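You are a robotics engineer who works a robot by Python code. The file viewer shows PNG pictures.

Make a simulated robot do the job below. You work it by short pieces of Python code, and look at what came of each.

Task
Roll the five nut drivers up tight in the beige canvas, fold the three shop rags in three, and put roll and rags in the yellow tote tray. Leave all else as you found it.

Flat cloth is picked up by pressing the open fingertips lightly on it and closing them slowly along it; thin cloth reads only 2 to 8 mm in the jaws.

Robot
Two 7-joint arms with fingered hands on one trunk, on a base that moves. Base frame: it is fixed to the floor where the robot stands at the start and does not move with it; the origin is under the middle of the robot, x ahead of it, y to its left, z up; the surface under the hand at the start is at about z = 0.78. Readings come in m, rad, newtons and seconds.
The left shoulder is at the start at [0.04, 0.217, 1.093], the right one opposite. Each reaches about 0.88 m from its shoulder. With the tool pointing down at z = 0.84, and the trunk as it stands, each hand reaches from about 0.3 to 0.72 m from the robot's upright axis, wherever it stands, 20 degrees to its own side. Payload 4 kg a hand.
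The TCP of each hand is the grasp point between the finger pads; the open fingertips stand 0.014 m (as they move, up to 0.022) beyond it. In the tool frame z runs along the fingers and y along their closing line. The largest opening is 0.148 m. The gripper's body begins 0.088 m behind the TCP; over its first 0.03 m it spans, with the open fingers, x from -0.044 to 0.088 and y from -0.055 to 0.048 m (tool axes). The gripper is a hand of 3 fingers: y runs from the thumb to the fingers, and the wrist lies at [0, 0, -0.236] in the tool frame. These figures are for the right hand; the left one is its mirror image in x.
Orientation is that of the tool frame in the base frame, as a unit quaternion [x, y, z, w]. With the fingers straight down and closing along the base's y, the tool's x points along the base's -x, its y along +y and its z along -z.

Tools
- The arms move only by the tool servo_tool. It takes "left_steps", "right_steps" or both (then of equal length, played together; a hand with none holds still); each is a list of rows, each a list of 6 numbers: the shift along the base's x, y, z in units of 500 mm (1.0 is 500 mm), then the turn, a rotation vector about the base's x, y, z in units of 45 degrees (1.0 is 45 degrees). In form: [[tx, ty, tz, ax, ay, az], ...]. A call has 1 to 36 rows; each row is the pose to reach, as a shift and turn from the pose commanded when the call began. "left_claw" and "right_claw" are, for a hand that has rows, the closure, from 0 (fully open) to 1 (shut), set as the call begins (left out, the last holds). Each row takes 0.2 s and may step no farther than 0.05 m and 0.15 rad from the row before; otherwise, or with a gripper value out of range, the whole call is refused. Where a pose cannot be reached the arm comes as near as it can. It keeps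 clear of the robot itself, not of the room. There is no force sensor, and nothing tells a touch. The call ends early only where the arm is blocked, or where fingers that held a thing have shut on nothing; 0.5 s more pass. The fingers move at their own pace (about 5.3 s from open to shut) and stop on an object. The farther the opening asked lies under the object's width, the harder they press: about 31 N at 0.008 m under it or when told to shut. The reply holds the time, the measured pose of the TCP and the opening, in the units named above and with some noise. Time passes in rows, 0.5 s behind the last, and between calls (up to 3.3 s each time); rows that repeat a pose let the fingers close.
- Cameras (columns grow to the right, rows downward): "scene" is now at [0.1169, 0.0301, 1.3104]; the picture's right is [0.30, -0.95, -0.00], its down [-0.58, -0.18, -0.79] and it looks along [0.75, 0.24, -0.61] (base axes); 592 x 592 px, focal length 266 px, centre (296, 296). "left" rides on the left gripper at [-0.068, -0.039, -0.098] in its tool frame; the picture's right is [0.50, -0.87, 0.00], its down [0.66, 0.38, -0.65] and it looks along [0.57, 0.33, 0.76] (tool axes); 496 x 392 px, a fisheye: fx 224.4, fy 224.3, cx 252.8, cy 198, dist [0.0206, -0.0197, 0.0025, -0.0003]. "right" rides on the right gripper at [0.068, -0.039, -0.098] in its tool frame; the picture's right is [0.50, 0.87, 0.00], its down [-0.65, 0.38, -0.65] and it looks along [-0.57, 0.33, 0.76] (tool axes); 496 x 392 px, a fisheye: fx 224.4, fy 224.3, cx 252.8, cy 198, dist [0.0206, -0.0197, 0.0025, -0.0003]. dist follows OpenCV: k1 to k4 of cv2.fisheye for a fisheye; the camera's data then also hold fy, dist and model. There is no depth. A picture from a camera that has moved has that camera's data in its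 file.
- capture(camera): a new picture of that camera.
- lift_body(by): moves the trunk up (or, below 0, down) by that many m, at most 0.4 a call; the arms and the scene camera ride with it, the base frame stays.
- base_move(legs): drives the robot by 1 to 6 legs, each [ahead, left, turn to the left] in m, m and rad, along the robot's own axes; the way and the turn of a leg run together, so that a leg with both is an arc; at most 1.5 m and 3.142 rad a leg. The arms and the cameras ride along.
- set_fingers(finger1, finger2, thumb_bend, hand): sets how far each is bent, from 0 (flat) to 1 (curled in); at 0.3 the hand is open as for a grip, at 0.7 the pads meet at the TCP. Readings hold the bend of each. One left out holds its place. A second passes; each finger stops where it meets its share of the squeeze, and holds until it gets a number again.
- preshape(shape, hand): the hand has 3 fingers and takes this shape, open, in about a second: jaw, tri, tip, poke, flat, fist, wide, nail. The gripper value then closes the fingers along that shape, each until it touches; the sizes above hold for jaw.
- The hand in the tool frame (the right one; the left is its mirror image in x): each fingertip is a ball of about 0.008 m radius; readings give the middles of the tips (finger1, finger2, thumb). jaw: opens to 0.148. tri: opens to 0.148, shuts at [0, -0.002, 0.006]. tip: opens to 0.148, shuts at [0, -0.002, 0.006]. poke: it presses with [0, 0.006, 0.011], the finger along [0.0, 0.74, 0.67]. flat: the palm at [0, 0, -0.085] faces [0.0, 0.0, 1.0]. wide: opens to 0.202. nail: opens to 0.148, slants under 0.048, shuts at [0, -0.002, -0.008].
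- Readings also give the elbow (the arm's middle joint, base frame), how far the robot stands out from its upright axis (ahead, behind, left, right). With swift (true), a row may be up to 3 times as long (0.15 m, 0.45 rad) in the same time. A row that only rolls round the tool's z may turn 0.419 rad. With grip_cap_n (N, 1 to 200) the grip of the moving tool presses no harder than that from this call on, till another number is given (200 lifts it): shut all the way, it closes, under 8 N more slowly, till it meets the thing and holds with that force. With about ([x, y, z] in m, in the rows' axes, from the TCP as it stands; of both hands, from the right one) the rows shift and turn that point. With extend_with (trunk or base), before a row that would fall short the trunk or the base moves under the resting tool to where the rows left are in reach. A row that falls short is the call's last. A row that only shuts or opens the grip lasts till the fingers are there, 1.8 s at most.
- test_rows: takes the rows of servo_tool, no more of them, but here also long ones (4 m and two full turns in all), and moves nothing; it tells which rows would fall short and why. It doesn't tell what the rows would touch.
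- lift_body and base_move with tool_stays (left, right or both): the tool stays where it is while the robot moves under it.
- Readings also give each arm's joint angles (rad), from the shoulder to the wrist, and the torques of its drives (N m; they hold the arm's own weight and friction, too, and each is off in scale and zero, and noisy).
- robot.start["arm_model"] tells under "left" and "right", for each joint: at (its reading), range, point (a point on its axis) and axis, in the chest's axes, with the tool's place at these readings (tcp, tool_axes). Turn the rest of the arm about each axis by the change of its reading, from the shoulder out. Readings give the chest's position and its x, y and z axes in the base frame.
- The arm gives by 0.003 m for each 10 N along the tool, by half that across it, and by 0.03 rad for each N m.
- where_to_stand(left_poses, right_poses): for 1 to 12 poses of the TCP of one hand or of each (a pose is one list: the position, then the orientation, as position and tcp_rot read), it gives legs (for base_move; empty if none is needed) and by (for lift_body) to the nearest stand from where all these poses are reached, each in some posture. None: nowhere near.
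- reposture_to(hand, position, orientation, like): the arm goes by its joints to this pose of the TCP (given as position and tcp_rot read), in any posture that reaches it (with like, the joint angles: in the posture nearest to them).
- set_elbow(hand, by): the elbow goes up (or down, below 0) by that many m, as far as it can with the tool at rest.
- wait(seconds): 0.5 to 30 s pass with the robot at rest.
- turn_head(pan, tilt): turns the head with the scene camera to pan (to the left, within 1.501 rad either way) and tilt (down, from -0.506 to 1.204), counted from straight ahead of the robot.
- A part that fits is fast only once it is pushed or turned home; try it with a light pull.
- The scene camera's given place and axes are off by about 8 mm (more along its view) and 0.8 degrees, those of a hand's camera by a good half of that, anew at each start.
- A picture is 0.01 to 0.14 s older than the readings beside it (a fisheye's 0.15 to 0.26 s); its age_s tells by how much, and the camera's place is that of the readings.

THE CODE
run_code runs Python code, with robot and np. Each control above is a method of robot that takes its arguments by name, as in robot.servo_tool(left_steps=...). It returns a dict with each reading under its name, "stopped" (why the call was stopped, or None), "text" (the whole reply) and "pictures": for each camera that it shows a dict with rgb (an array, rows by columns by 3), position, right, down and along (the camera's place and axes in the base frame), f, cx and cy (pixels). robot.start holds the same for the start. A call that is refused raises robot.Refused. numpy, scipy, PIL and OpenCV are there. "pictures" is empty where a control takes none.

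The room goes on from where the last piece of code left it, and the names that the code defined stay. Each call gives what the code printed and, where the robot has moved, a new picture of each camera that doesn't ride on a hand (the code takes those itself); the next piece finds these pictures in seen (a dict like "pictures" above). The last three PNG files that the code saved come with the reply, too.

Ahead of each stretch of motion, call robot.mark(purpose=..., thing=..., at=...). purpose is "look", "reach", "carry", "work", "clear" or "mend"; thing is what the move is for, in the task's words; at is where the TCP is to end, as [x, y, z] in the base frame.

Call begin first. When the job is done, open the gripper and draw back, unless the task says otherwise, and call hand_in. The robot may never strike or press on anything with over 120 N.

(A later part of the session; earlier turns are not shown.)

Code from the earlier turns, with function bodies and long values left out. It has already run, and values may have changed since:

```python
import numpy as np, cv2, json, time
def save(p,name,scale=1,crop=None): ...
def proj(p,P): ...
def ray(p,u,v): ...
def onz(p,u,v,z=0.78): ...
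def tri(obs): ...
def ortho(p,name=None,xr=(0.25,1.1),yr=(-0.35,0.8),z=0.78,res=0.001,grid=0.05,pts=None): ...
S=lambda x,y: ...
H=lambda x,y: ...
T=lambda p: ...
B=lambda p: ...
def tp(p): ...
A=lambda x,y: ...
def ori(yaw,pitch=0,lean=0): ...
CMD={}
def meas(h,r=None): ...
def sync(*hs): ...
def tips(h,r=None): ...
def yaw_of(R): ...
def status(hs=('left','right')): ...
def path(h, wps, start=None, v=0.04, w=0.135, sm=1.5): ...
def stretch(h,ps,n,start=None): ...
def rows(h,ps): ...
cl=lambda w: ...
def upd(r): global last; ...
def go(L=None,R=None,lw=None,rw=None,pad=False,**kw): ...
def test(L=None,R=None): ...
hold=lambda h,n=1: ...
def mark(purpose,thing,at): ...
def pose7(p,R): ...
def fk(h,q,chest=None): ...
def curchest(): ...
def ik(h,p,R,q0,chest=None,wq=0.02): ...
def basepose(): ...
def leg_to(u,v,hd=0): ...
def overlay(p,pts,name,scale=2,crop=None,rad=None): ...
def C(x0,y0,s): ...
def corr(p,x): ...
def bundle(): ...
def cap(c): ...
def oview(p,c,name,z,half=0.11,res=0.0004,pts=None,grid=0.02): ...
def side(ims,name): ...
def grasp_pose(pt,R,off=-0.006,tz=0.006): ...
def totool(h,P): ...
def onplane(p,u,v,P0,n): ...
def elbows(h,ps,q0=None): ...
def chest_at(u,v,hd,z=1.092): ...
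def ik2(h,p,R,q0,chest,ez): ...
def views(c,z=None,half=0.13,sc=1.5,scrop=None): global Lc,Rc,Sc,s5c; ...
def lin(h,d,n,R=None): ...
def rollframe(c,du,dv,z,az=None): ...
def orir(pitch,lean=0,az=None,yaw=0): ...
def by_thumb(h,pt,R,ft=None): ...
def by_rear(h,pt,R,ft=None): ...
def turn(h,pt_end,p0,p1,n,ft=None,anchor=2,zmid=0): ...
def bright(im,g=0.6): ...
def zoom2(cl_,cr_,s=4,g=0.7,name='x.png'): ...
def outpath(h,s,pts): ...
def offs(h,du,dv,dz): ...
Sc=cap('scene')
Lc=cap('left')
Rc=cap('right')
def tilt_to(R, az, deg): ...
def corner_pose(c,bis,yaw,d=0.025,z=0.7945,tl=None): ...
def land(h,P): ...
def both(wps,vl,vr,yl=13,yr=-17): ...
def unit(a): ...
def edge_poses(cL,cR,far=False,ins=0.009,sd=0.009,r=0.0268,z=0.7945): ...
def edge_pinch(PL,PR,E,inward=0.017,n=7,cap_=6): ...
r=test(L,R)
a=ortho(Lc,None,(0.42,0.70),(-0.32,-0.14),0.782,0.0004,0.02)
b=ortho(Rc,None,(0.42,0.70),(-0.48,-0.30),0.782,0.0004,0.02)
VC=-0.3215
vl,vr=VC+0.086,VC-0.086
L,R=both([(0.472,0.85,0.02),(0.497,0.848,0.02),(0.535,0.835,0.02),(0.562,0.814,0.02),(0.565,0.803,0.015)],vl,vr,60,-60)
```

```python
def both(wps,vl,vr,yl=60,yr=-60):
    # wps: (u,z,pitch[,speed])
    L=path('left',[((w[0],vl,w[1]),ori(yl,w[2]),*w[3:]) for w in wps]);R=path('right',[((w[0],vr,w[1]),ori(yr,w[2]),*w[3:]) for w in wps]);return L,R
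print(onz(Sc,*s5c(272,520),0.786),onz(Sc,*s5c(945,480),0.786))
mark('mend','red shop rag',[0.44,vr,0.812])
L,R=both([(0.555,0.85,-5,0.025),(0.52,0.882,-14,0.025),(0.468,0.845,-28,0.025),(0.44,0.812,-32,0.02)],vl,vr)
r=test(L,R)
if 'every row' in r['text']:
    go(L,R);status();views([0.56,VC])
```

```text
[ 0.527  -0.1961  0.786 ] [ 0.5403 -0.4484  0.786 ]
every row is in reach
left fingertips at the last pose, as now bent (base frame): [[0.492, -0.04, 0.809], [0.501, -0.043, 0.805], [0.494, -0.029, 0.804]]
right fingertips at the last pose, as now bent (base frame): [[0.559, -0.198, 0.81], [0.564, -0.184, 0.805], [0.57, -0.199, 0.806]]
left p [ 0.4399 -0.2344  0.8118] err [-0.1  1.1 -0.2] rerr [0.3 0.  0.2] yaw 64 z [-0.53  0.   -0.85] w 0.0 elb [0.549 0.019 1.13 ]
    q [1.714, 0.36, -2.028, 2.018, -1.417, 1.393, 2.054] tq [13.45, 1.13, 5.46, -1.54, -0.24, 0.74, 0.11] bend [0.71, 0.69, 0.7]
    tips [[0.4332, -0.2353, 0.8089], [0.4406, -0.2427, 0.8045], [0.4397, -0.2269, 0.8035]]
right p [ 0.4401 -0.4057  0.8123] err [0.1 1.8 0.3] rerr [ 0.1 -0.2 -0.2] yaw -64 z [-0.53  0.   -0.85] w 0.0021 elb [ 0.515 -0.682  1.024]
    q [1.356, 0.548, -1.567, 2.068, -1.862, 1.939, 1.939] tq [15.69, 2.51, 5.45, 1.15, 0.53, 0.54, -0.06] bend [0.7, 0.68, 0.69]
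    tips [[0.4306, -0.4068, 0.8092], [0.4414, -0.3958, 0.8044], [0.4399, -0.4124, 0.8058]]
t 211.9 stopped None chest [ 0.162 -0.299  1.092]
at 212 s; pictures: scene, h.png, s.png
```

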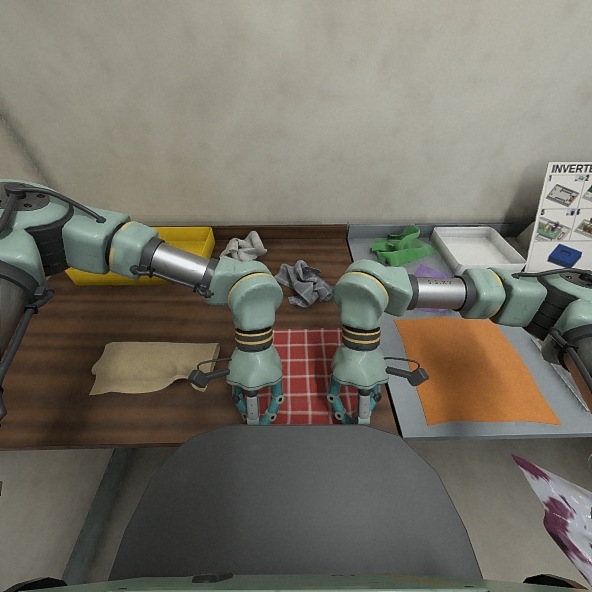

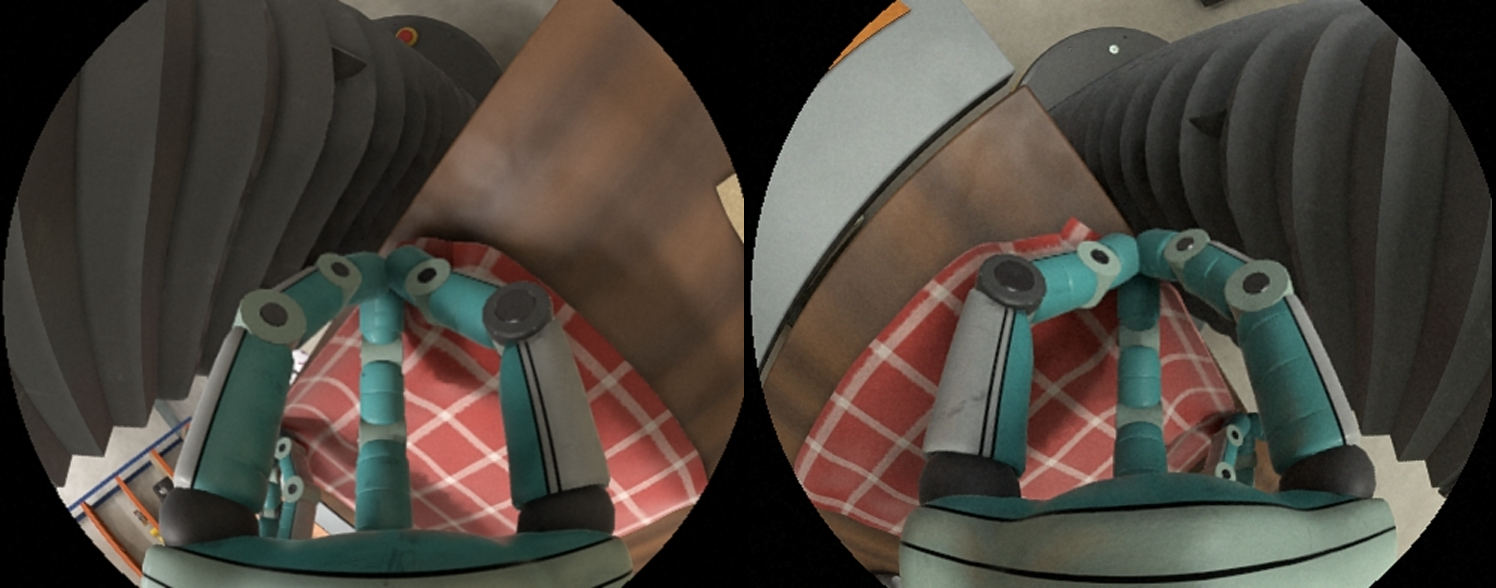

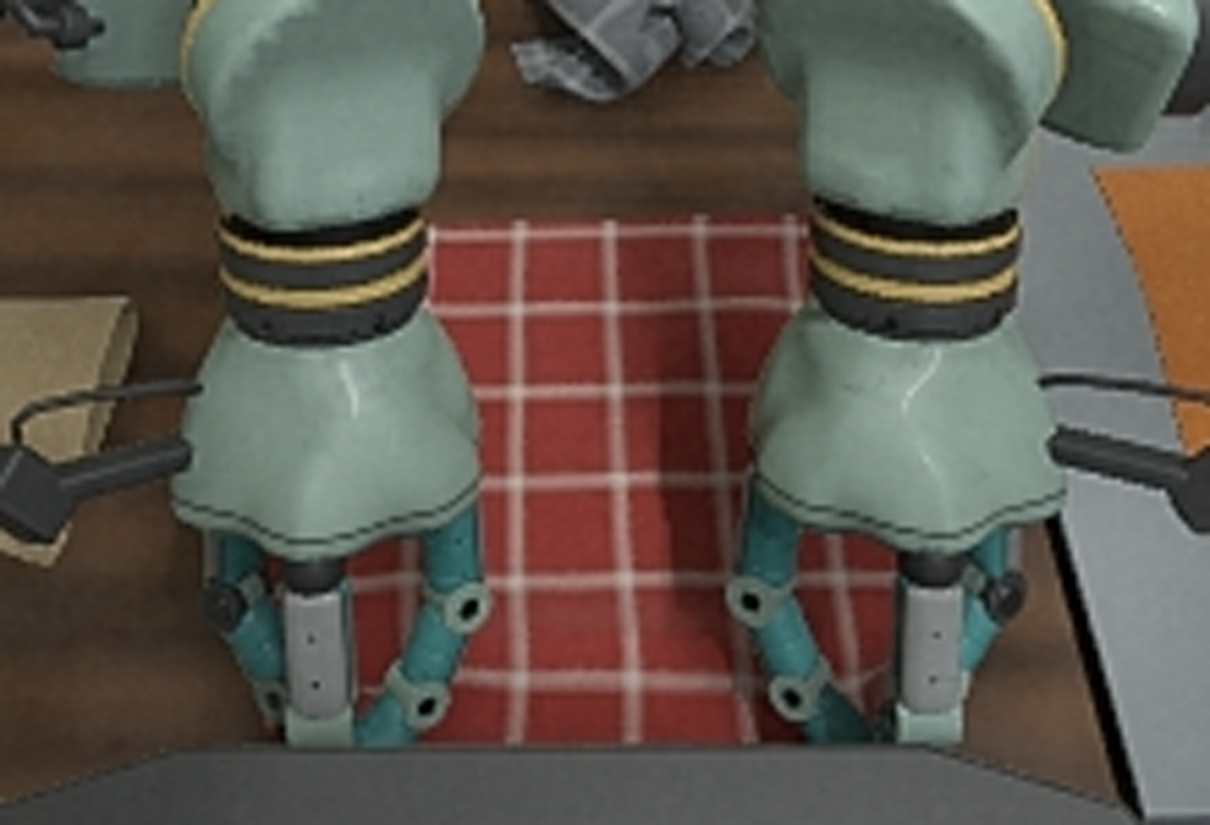

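```python
mark('work','red shop rag',[0.572,vr,0.808])
L,R=both([(0.462,0.835,-33,0.02),(0.50,0.846,-35,0.02),(0.542,0.833,-38,0.02),(0.572,0.808,-40,0.02)],vl,vr)
r=test(L,R)
if 'every row' in r['text']:
    go(L,R);status();views([0.56,VC]);oview(Sc,(0.58,-0.32),'o.png',0.785,half=0.16,res=0.0004)
```

```text
every row is in reach
left fingertips at the last pose, as now bent (base frame): [[0.612, 0.014, 0.806], [0.621, 0.01, 0.801], [0.614, 0.024, 0.8]]
right fingertips at the last pose, as now bent (base frame): [[0.68, -0.144, 0.807], [0.683, -0.131, 0.8], [0.69, -0.146, 0.802]]
left p [ 0.572  -0.2348  0.8095] err [0.  0.7 1.5] rerr [-0.2 -0.1  0.4] yaw 67 z [-0.64 -0.01 -0.77] w 0.0 elb [ 0.561 -0.035  1.113]
    q [1.667, 0.206, -2.112, 1.302, -1.319, 1.836, 1.333] tq [16.27, 1.7, 4.7, -3.37, -0.74, 0.68, 0.03] bend [0.71, 0.69, 0.7]
    tips [[0.5651, -0.2357, 0.8075], [0.5718, -0.2431, 0.8022], [0.5704, -0.2273, 0.8019]]
right p [ 0.5716 -0.406   0.8086] err [-0.4  1.5  0.6] rerr [-0.2  0.2 -0.2] yaw -66 z [-0.65 -0.   -0.76] w 0.0021 elb [ 0.547 -0.615  1.058]
    q [1.487, 0.353, -1.765, 1.344, -1.772, 2.152, 1.279] tq [18.8, 1.48, 5.18, -0.45, 0.04, 0.41, -0.09] bend [0.7, 0.68, 0.69]
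    tips [[0.5618, -0.4071, 0.8069], [0.5718, -0.3954, 0.8002], [0.5705, -0.4128, 0.8022]]
t 214.5 stopped None chest [ 0.163 -0.299  1.092]
at 214 s; pictures: scene, h.png, s.png, o.png
```

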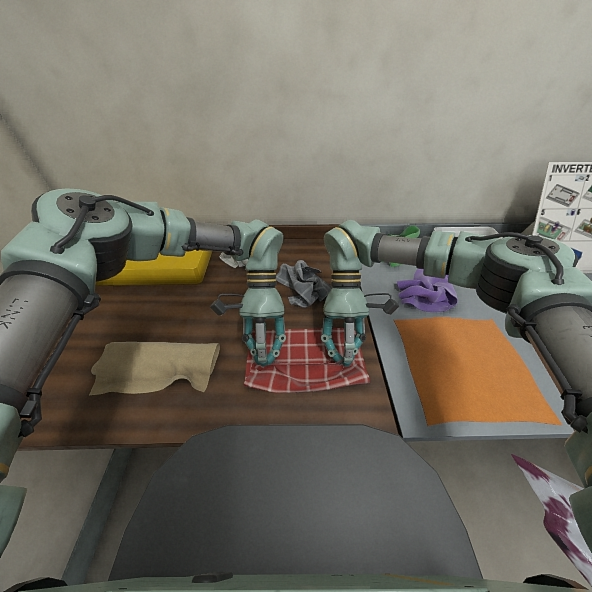

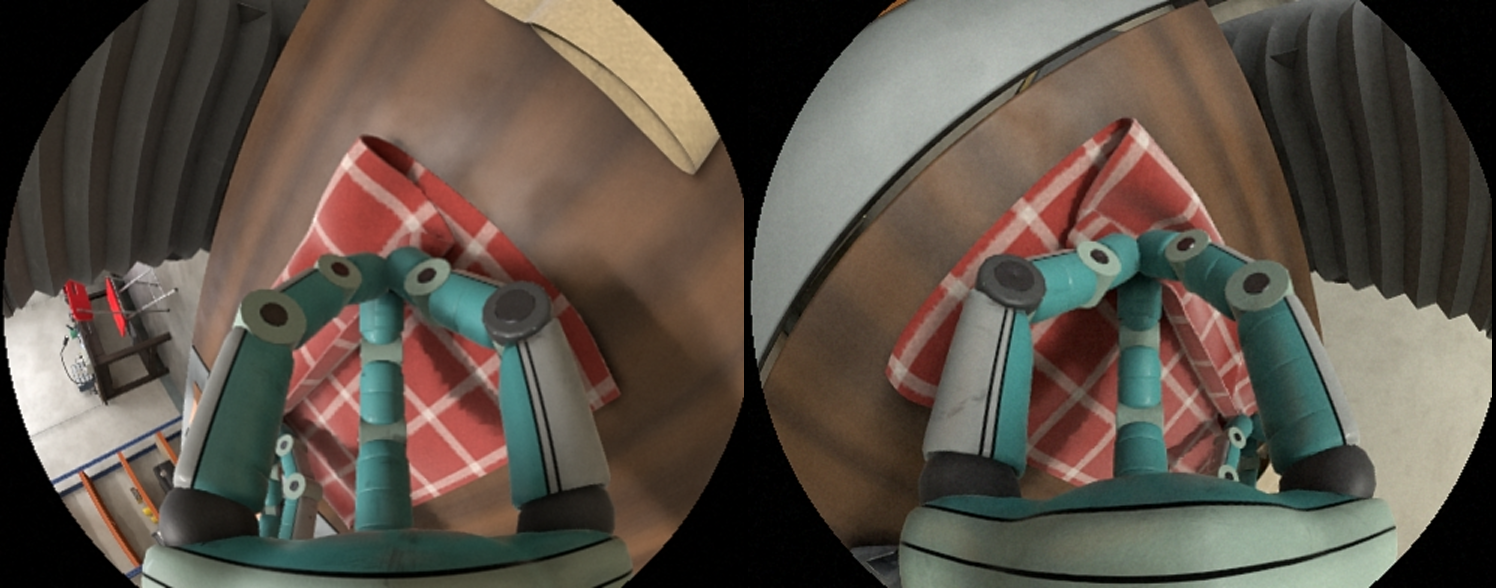

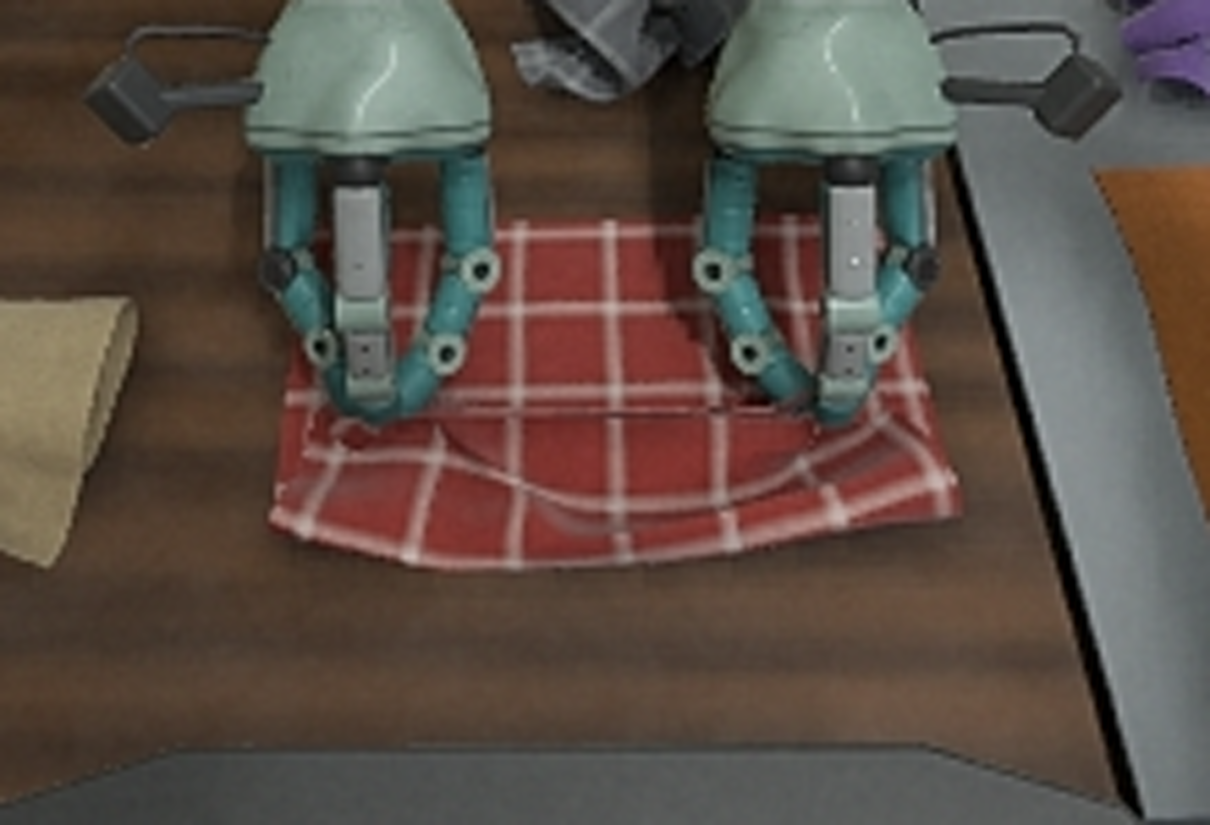

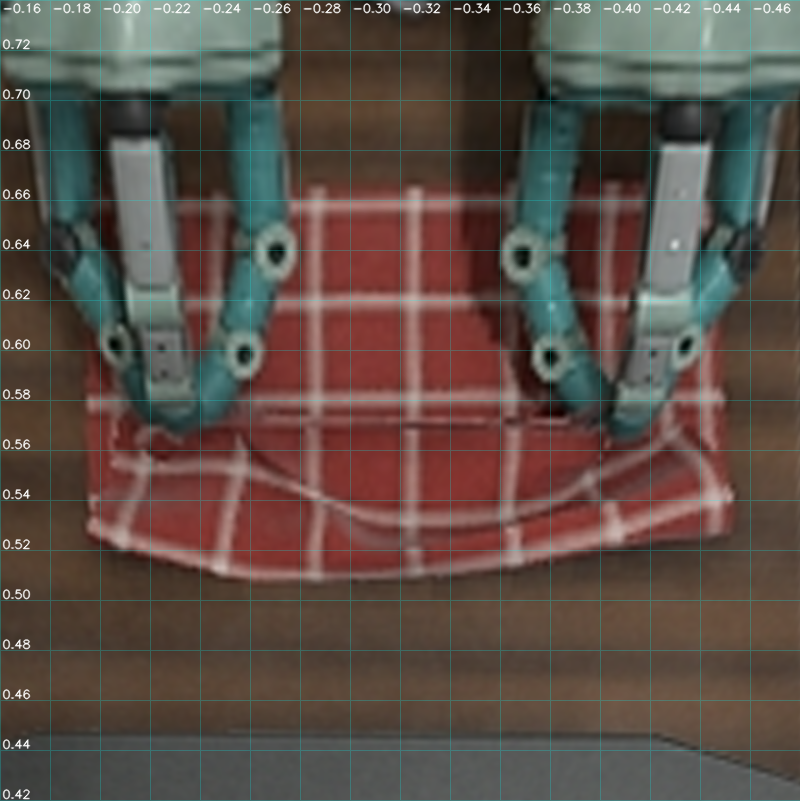

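```python
FL=(0.666,-0.197);FR=(0.666,-0.447)
PL,PR,E=edge_poses(FL,FR,far=True,r=0.024)
def rel(h,sg,u0,v0,z0,R0,du=0.018,dv=0.04):
    return path(h,[((u0+0.25*du,v0+sg*0.25*dv,z0),R0,0.004),((u0+du,v0+sg*dv,z0),R0,0.012)],sm=0.5)
mark('work','red shop rag',[0.59,vr-0.04,0.806])
L=rel('left',1,0.572,vl,0.806,CMD['left'][1]);R=rel('right',-1,0.572,vr,0.806,CMD['right'][1])
L+=path('left',[((0.597,vl+0.043,0.83),ori(55,-33),0.025),(PL[0]+[0,0.004,0.04],PL[1])],start=L[-1],w=0.14)
R+=path('right',[((0.597,vr-0.043,0.83),ori(-55,-33),0.025),(PR[0]+[0,-0.004,0.04],PR[1])],start=R[-1],w=0.14)
print(len(L),len(R))
go(L,R,lw=0.032,rw=0.032);status();views([0.58,VC]);oview(Sc,(0.58,-0.32),'o.png',0.785,half=0.16,res=0.0004);
```

```text
18 18
left p [ 0.6696 -0.2218  0.8345] err [0.6 1.  0. ] rerr [ 0.1 -0.1  0.1] yaw 0 z [ 0.  0. -1.] w 0.0318 elb [0.544 0.01  1.174]
    q [1.841, 0.333, -2.053, 1.644, -1.724, 1.384, 0.815] tq [15.51, 2.05, 7.17, -2.49, -0.44, -0.05, 0.01] bend [0.61, 0.61, 0.62]
    tips [[0.657, -0.201, 0.8283], [0.6572, -0.2418, 0.8285], [0.6941, -0.2217, 0.8289]]
right p [ 0.6687 -0.4195  0.8342] err [-0.3  1.7 -0.3] rerr [ 0.   0.  -0.2] yaw -0 z [ 0. -0. -1.] w 0.0336 elb [ 0.531 -0.662  1.113]
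    q [1.646, 0.487, -1.751, 1.684, -2.044, 1.705, 0.667] tq [18.32, 0.65, 6.63, -0.54, -0.06, -0.25, 0.01] bend [0.61, 0.61, 0.61]
    tips [[0.6558, -0.4404, 0.8291], [0.6571, -0.3987, 0.828], [0.6925, -0.4201, 0.8277]]
t 218.6 stopped None chest [ 0.163 -0.299  1.092]
at 219 s; pictures: scene, h.png, s.png, o.png
```

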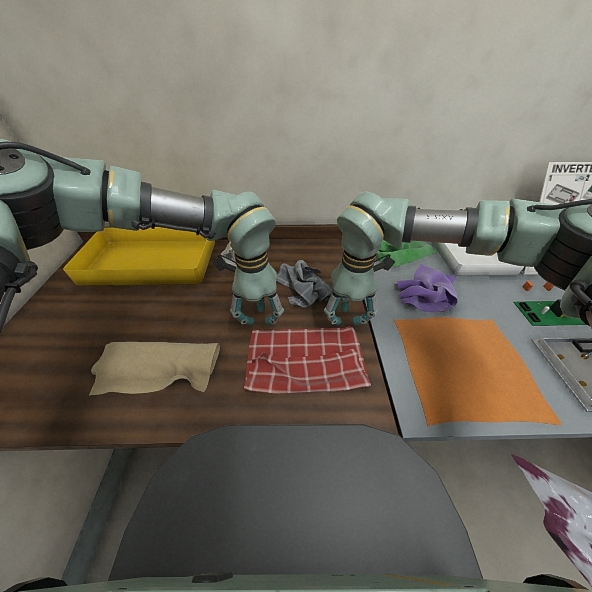

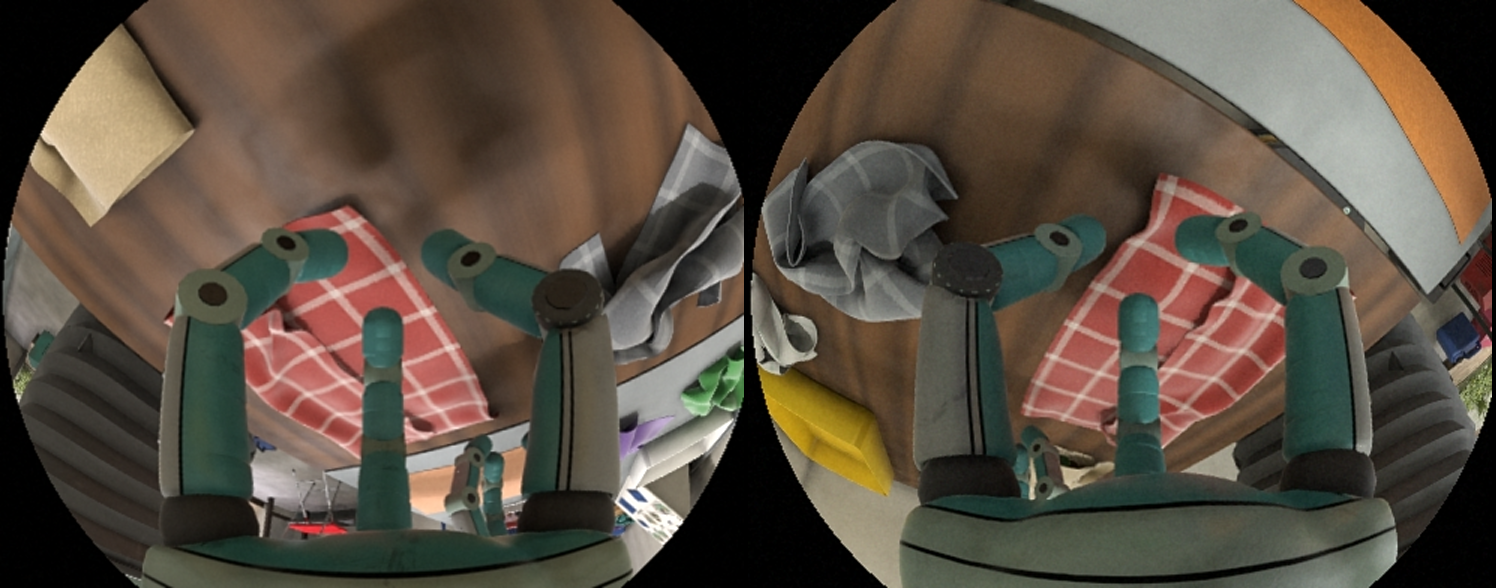

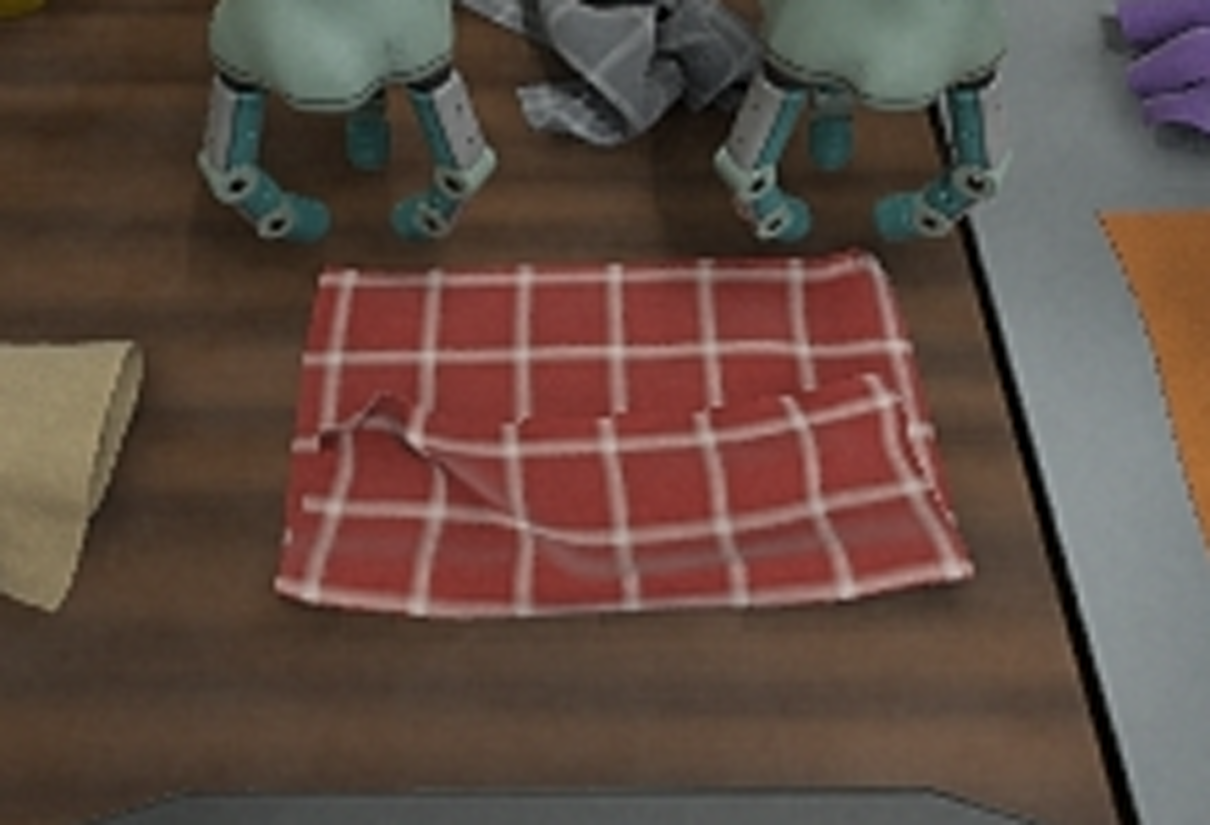

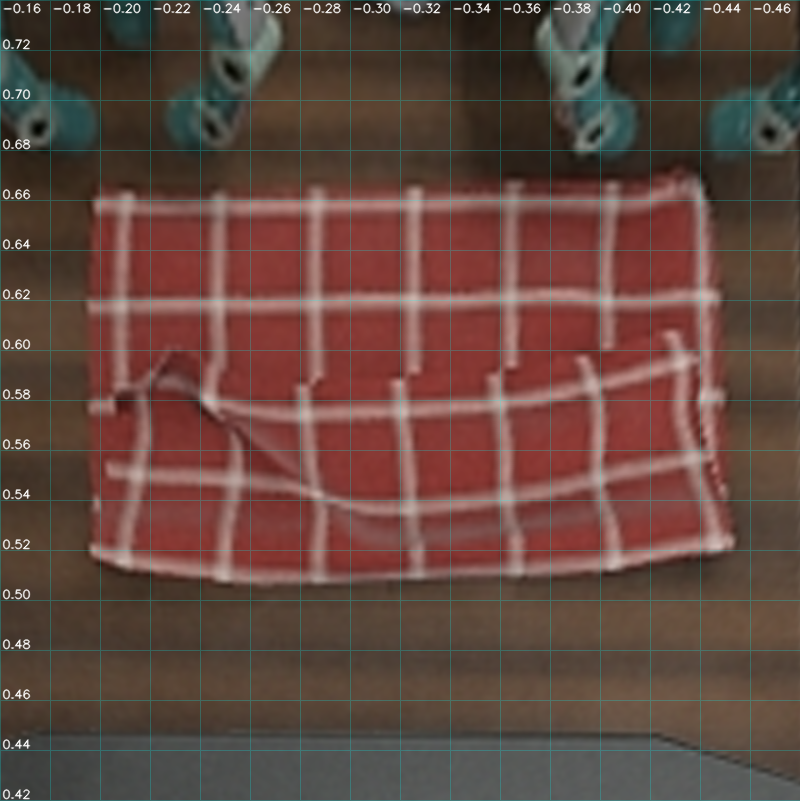

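```python
a=oview(Lc,(0.65,-0.22),None,0.782,half=0.06,res=0.00025,pts=land('left',PL))
b=oview(Rc,(0.65,-0.42),None,0.782,half=0.06,res=0.00025,pts=land('right',PR))
side([a,b],'o.png')
print(tri([(Sc,*s5c(322,270)),(Lc,348/1.5,204/1.5)]),tri([(Sc,*s5c(882,268)),(Rc,(1158-752)/1.5,174/1.5)]))
```

```text
(array([ 0.6607, -0.2007,  0.7896]), [array([ 0.7, -0.3]), array([-2.2, -1.4])]) (array([ 0.6698, -0.4415,  0.7768]), [array([-1.4, -0.7]), array([ 4.3, -2.5])])
at 219 s; pictures: o.png
```

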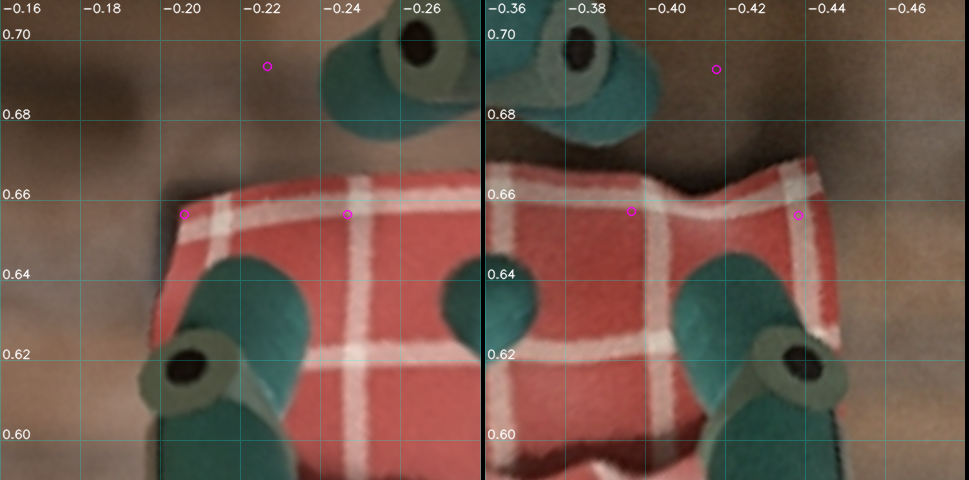

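```python
PL=(PL[0]+[-0.001,-0.001,0],PL[1]);PR=(PR[0]+[0.001,0.001,0],PR[1])
mark('reach','red shop rag',PR[0])
edge_pinch(PL,PR,E,inward=0.012,n=6)
status()
VC=-0.3225;vl,vr=VC+0.089,VC-0.089
mark('work','red shop rag',[0.534,vr,0.812])
L,R=both([(0.655,0.815,3,0.015),(0.632,0.838,8,0.02),(0.60,0.846,13,0.02)],vl,vr,0,0)
go(L,R);status();views([0.58,VC])
```

```text
left p [ 0.6684 -0.238   0.7973] err [0.4 1.8 2.8] rerr [ 0.1 -0.1  0.1] yaw 0 z [ 0.  0. -1.] w 0.0 elb [ 0.552 -0.007  1.148]
    q [1.763, 0.283, -2.063, 1.604, -1.766, 1.339, 0.866] tq [13.8, -0.2, 5.64, -2.08, -0.42, -0.35, 0.05] bend [0.69, 0.69, 0.7]
    tips [[0.6635, -0.2305, 0.7887], [0.6617, -0.2466, 0.7917], [0.673, -0.2379, 0.7901]]
right p [ 0.67   -0.4032  0.7969] err [-0.   1.   2.4] rerr [-0.1 -0.1 -0.3] yaw -0 z [ 0. -0. -1.] w 0.0 elb [ 0.539 -0.646  1.088]
    q [1.573, 0.438, -1.763, 1.641, -2.084, 1.653, 0.707] tq [16.41, -1.28, 5.75, 0.1, 0.06, -0.51, -0.05] bend [0.69, 0.7, 0.7]
    tips [[0.6647, -0.4113, 0.7904], [0.6667, -0.3957, 0.7898], [0.676, -0.4028, 0.7905]]
t 221.8 stopped None chest [ 0.161 -0.299  1.092]
left p [ 0.6002 -0.232   0.8456] err [ 0.2  1.5 -0.4] rerr [ 0.  -0.1  0.1] yaw 0 z [ 0.23  0.   -0.97] w 0.0 elb [0.533 0.016 1.205]
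    q [1.934, 0.351, -2.075, 2.117, -2.08, 1.318, 1.405] tq [14.21, 0.64, 5.84, -2.14, -0.7, 0.11, 0.02] bend [0.69, 0.7, 0.7]
    tips [[0.5981, -0.2252, 0.8381], [0.5974, -0.24, 0.8395], [0.6065, -0.2321, 0.841]]
right p [ 0.6006 -0.4103  0.8462] err [0.6 1.2 0.2] rerr [-0.1 -0.1 -0. ] yaw 0 z [ 0.23 -0.   -0.97] w 0.0 elb [ 0.52  -0.684  1.121]
    q [1.672, 0.557, -1.752, 2.168, -2.33, 1.717, 1.108] tq [17.04, -0.31, 6.69, -0.46, -0.2, -0.06, 0.0] bend [0.69, 0.7, 0.7]
    tips [[0.5969, -0.4184, 0.8387], [0.5997, -0.4014, 0.8393], [0.6074, -0.4107, 0.8417]]
t 223.8 stopped None chest [ 0.162 -0.299  1.093]
at 224 s; pictures: scene, h.png, s.png
```

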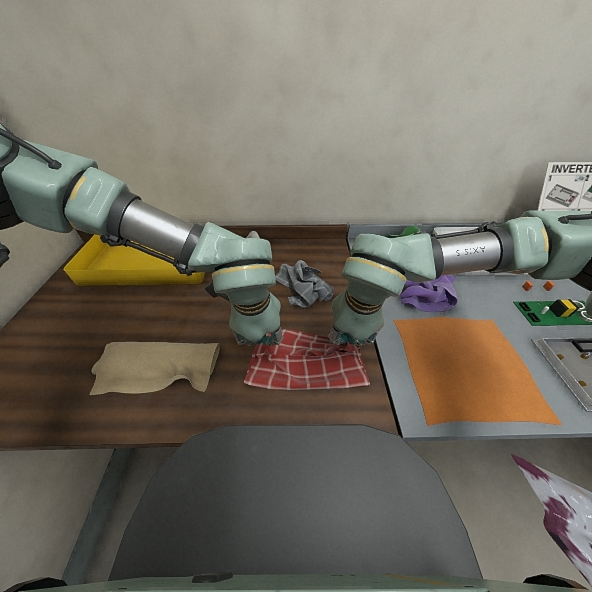

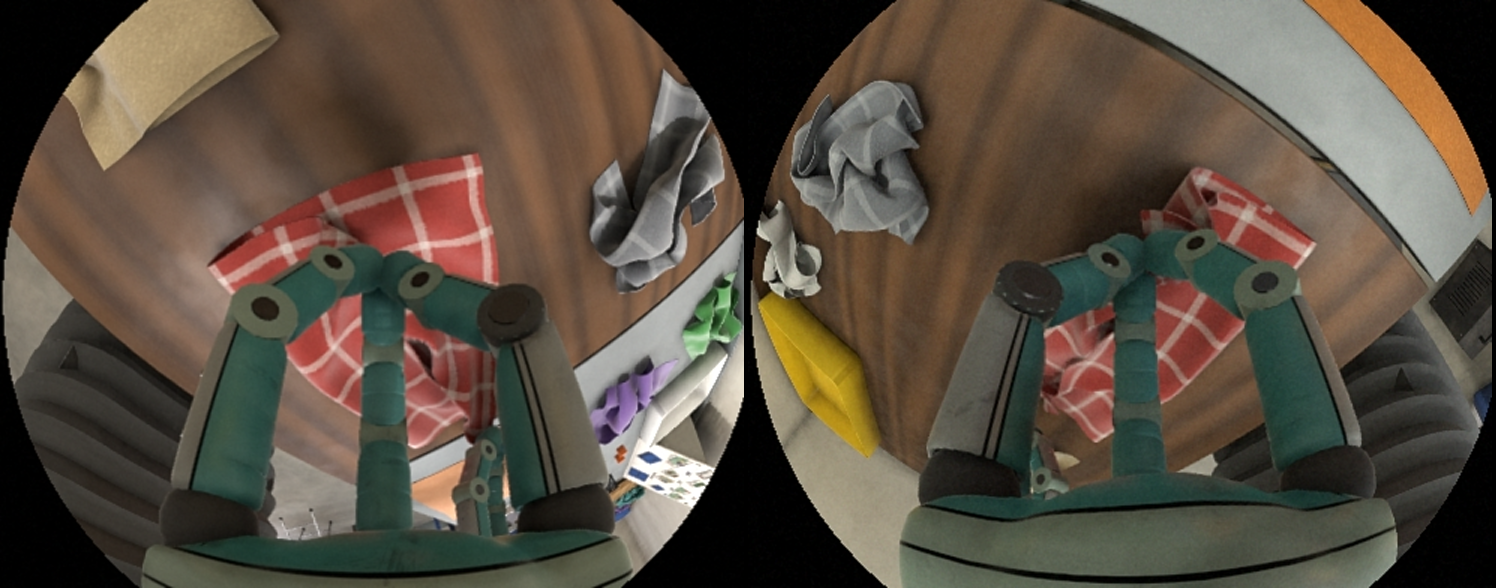

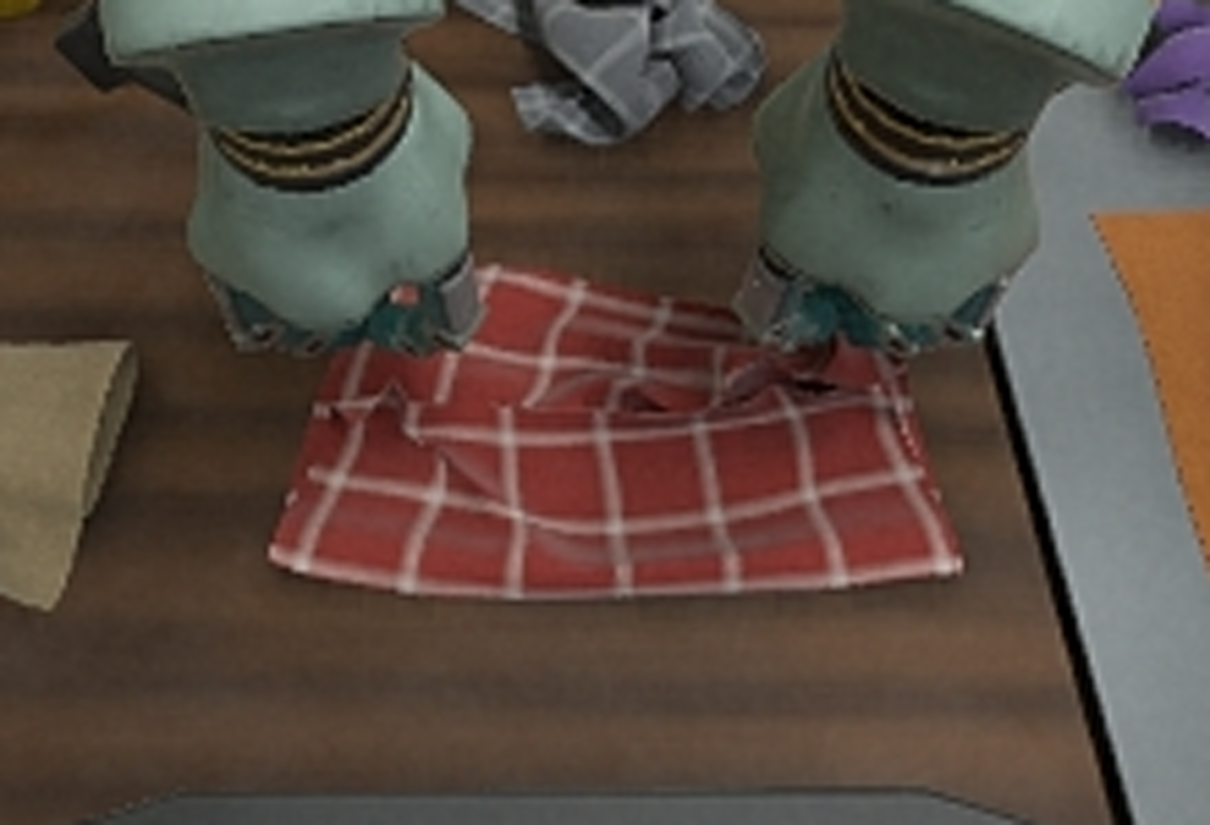

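```python
oview(Lc,(0.63,-0.26),'o.png',0.782,half=0.09,res=0.00025);
print(onz(Lc,480/1.5,153/1.5,0.782),onz(Sc,*s5c(497,266),0.782),onz(Sc,*s5c(582,283),0.782),onz(Sc,*s5c(667,300),0.782))
```

```text
[ 0.6754 -0.2319  0.782 ] [ 0.6669 -0.2767  0.782 ] [ 0.6572 -0.3139  0.782 ] [ 0.6478 -0.3503  0.782 ]
at 224 s; pictures: o.png
```

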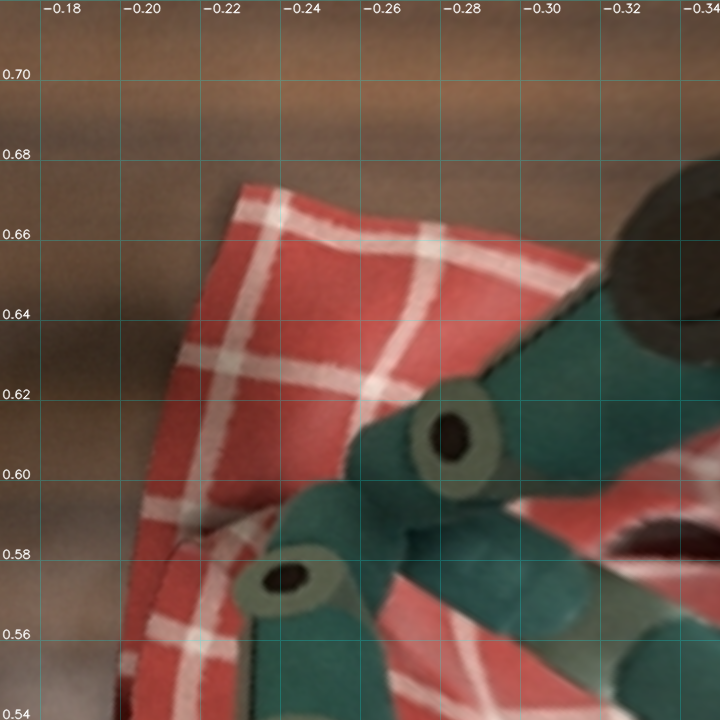

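```python
PL,_,E=edge_poses((0.6745,-0.231),(0.657,-0.314),far=True,r=0.0293,ins=0.0115,sd=0.009)
print(PL[0],E)
mark('mend','red shop rag',PL[0])
L=path('left',[(PL[0]+[-0.01,0.004,0.035],PL[1],0.02),(PL[0],PL[1],0.015)])
r=test(L=L)
go(L=L,lw=0.043);status(['left'])
n=7;t=np.arange(1,n+1)/n
go(L=[(PL[0]-E*0.012*x,PL[1]) for x in t],lw=0,grip_cap_n=6)
status(['left']);views([0.60,VC])
```

```text
[ 0.6705 -0.2653  0.7945] [0.2063 0.9785 0.    ]
every row is in reach
left fingertips at the last pose, as now bent (base frame): [[0.715, 0.036, 0.788], [0.717, 0.021, 0.79], [0.726, 0.031, 0.789]]
left p [ 0.6702 -0.2646  0.7961] err [-0.3  0.7  1.6] rerr [-0.2 -0.1  0.1] yaw -12 z [ 0. -0. -1.] w 0.0442 elb [ 0.557 -0.032  1.15 ]
    q [1.766, 0.213, -2.073, 1.557, -1.728, 1.316, 0.679] tq [15.69, 0.75, 6.03, -2.6, -0.53, -0.19, 0.01] bend [0.58, 0.58, 0.57]
    tips [[0.6608, -0.2354, 0.7896], [0.6501, -0.2861, 0.7903], [0.6996, -0.2711, 0.7899]]
t 225.9 stopped None chest [ 0.162 -0.299  1.093]
left p [ 0.6686 -0.2758  0.7972] err [0.6 1.2 2.7] rerr [-0.3 -0.3  0.1] yaw -12 z [ 0. -0. -1.] w 0.0 elb [ 0.558 -0.042  1.149]
    q [1.763, 0.188, -2.066, 1.543, -1.724, 1.321, 0.688] tq [13.95, 0.15, 4.85, -2.21, -0.63, -0.27, -0.04] bend [0.68, 0.68, 0.7]
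    tips [[0.6655, -0.2656, 0.7905], [0.6617, -0.2839, 0.7901], [0.6733, -0.2769, 0.7914]]
t 227.8 stopped None chest [ 0.162 -0.299  1.093]
at 228 s; pictures: scene, h.png, s.png
```

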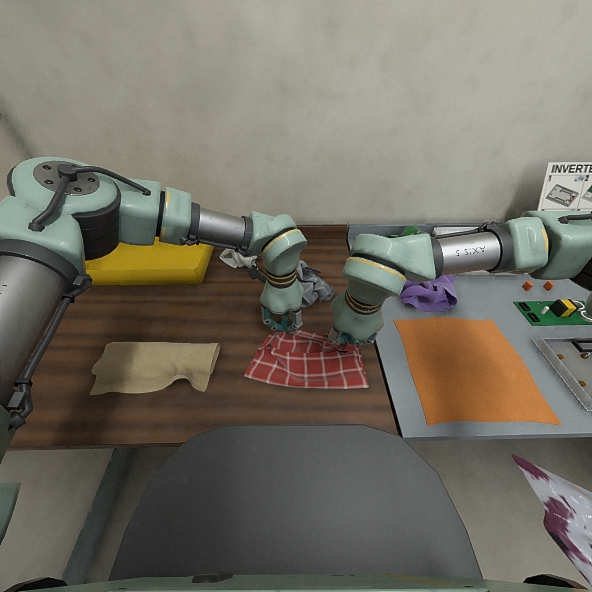

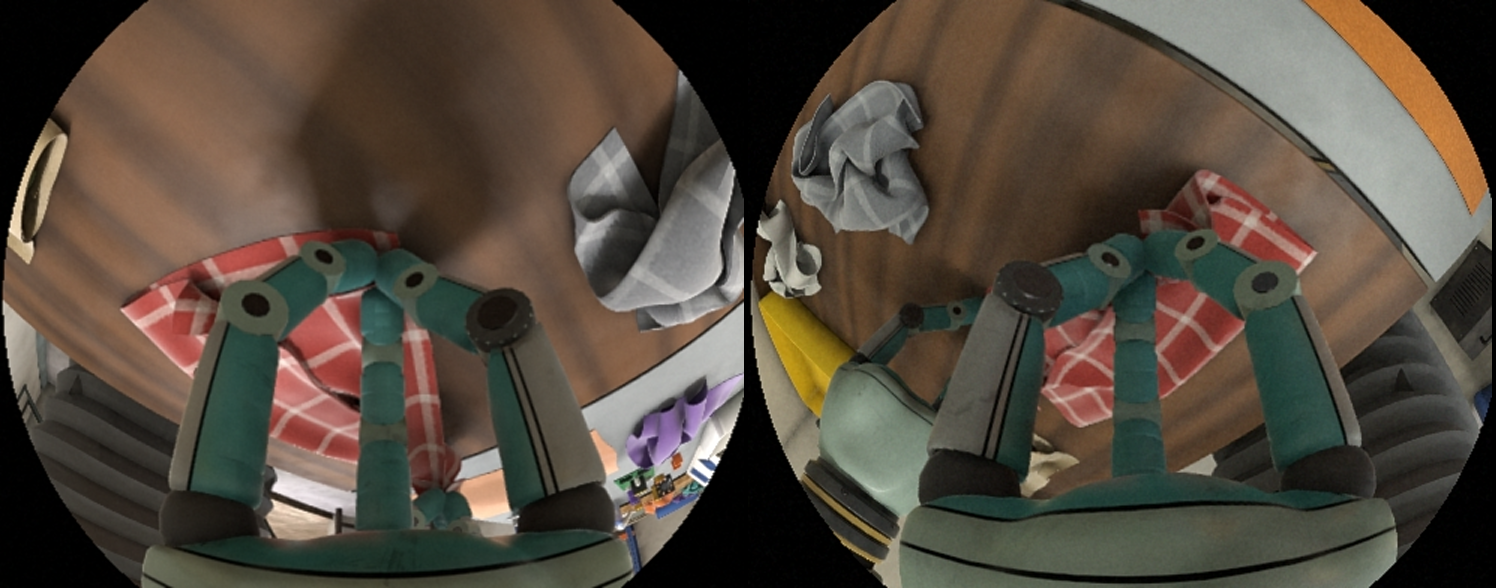

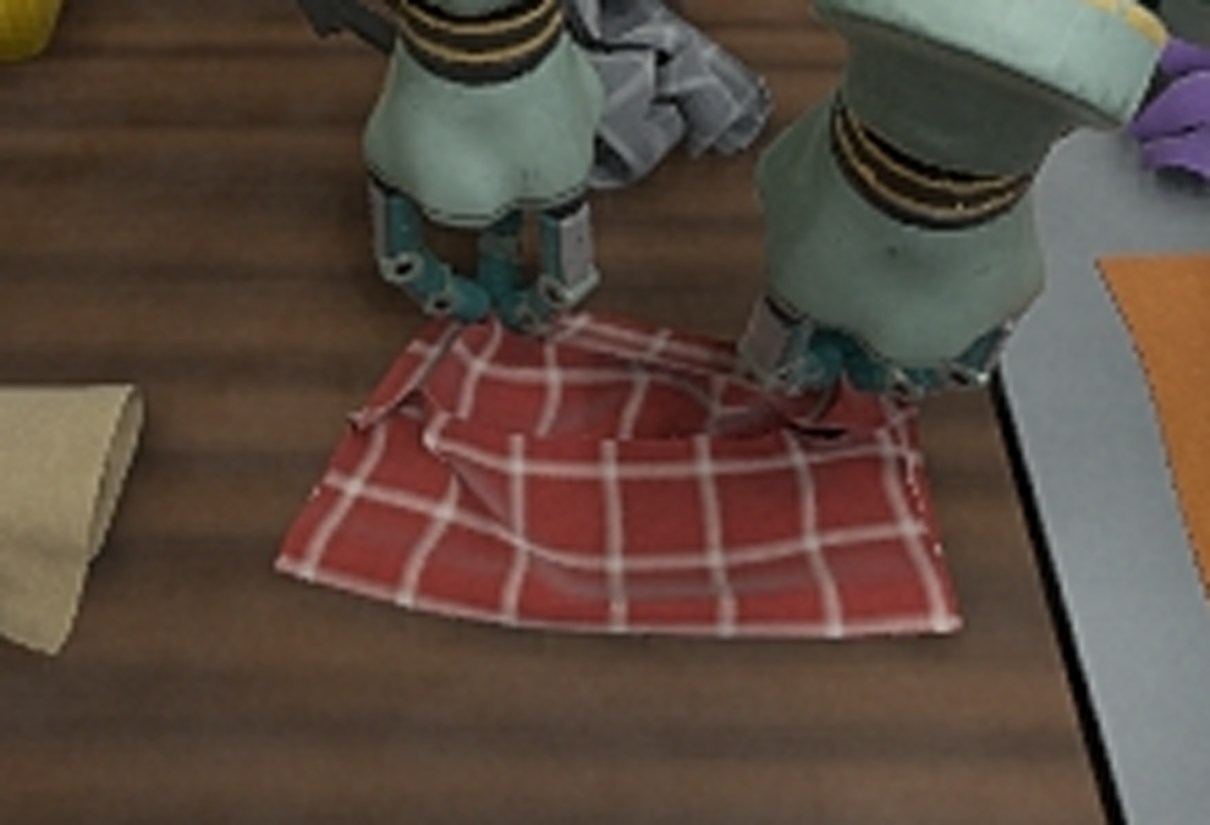

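```python
mark('work','red shop rag',[0.62,-0.243,0.846])
go(L=path('left',[((0.665,-0.266,0.815),ori(-10,3),0.015),((0.645,-0.25,0.838),ori(-7,8),0.02),((0.62,-0.243,0.846),ori(-5,13),0.02)]))
status();views([0.58,VC]);oview(Sc,(0.58,-0.32),'o.png',0.785,half=0.16,res=0.0004);
```

```text
left p [ 0.6197 -0.2414  0.8461] err [-0.3  1.6  0.1] rerr [-0.  -0.1  0.1] yaw -5 z [ 0.23 -0.   -0.97] w 0.0 elb [0.535 0.005 1.209]
    q [1.946, 0.316, -2.098, 2.033, -2.019, 1.272, 1.271] tq [14.49, 2.03, 6.23, -2.2, -0.78, 0.03, 0.13] bend [0.69, 0.69, 0.7]
    tips [[0.6181, -0.2334, 0.8389], [0.6167, -0.2491, 0.8392], [0.6255, -0.2421, 0.8423]]
right p [ 0.6005 -0.4104  0.8461] err [0.5 1.1 0.1] rerr [-0.1  0.1 -0. ] yaw 0 z [ 0.22 -0.   -0.97] w 0.0 elb [ 0.52  -0.684  1.121]
    q [1.674, 0.557, -1.752, 2.168, -2.328, 1.717, 1.107] tq [16.21, 0.08, 6.21, -0.22, -0.17, -0.13, 0.01] bend [0.69, 0.7, 0.7]
    tips [[0.5968, -0.4185, 0.8386], [0.5996, -0.4015, 0.8392], [0.6073, -0.4108, 0.8416]]
t 229.9 stopped None chest [ 0.162 -0.299  1.092]
at 230 s; pictures: scene, h.png, s.png, o.png
```

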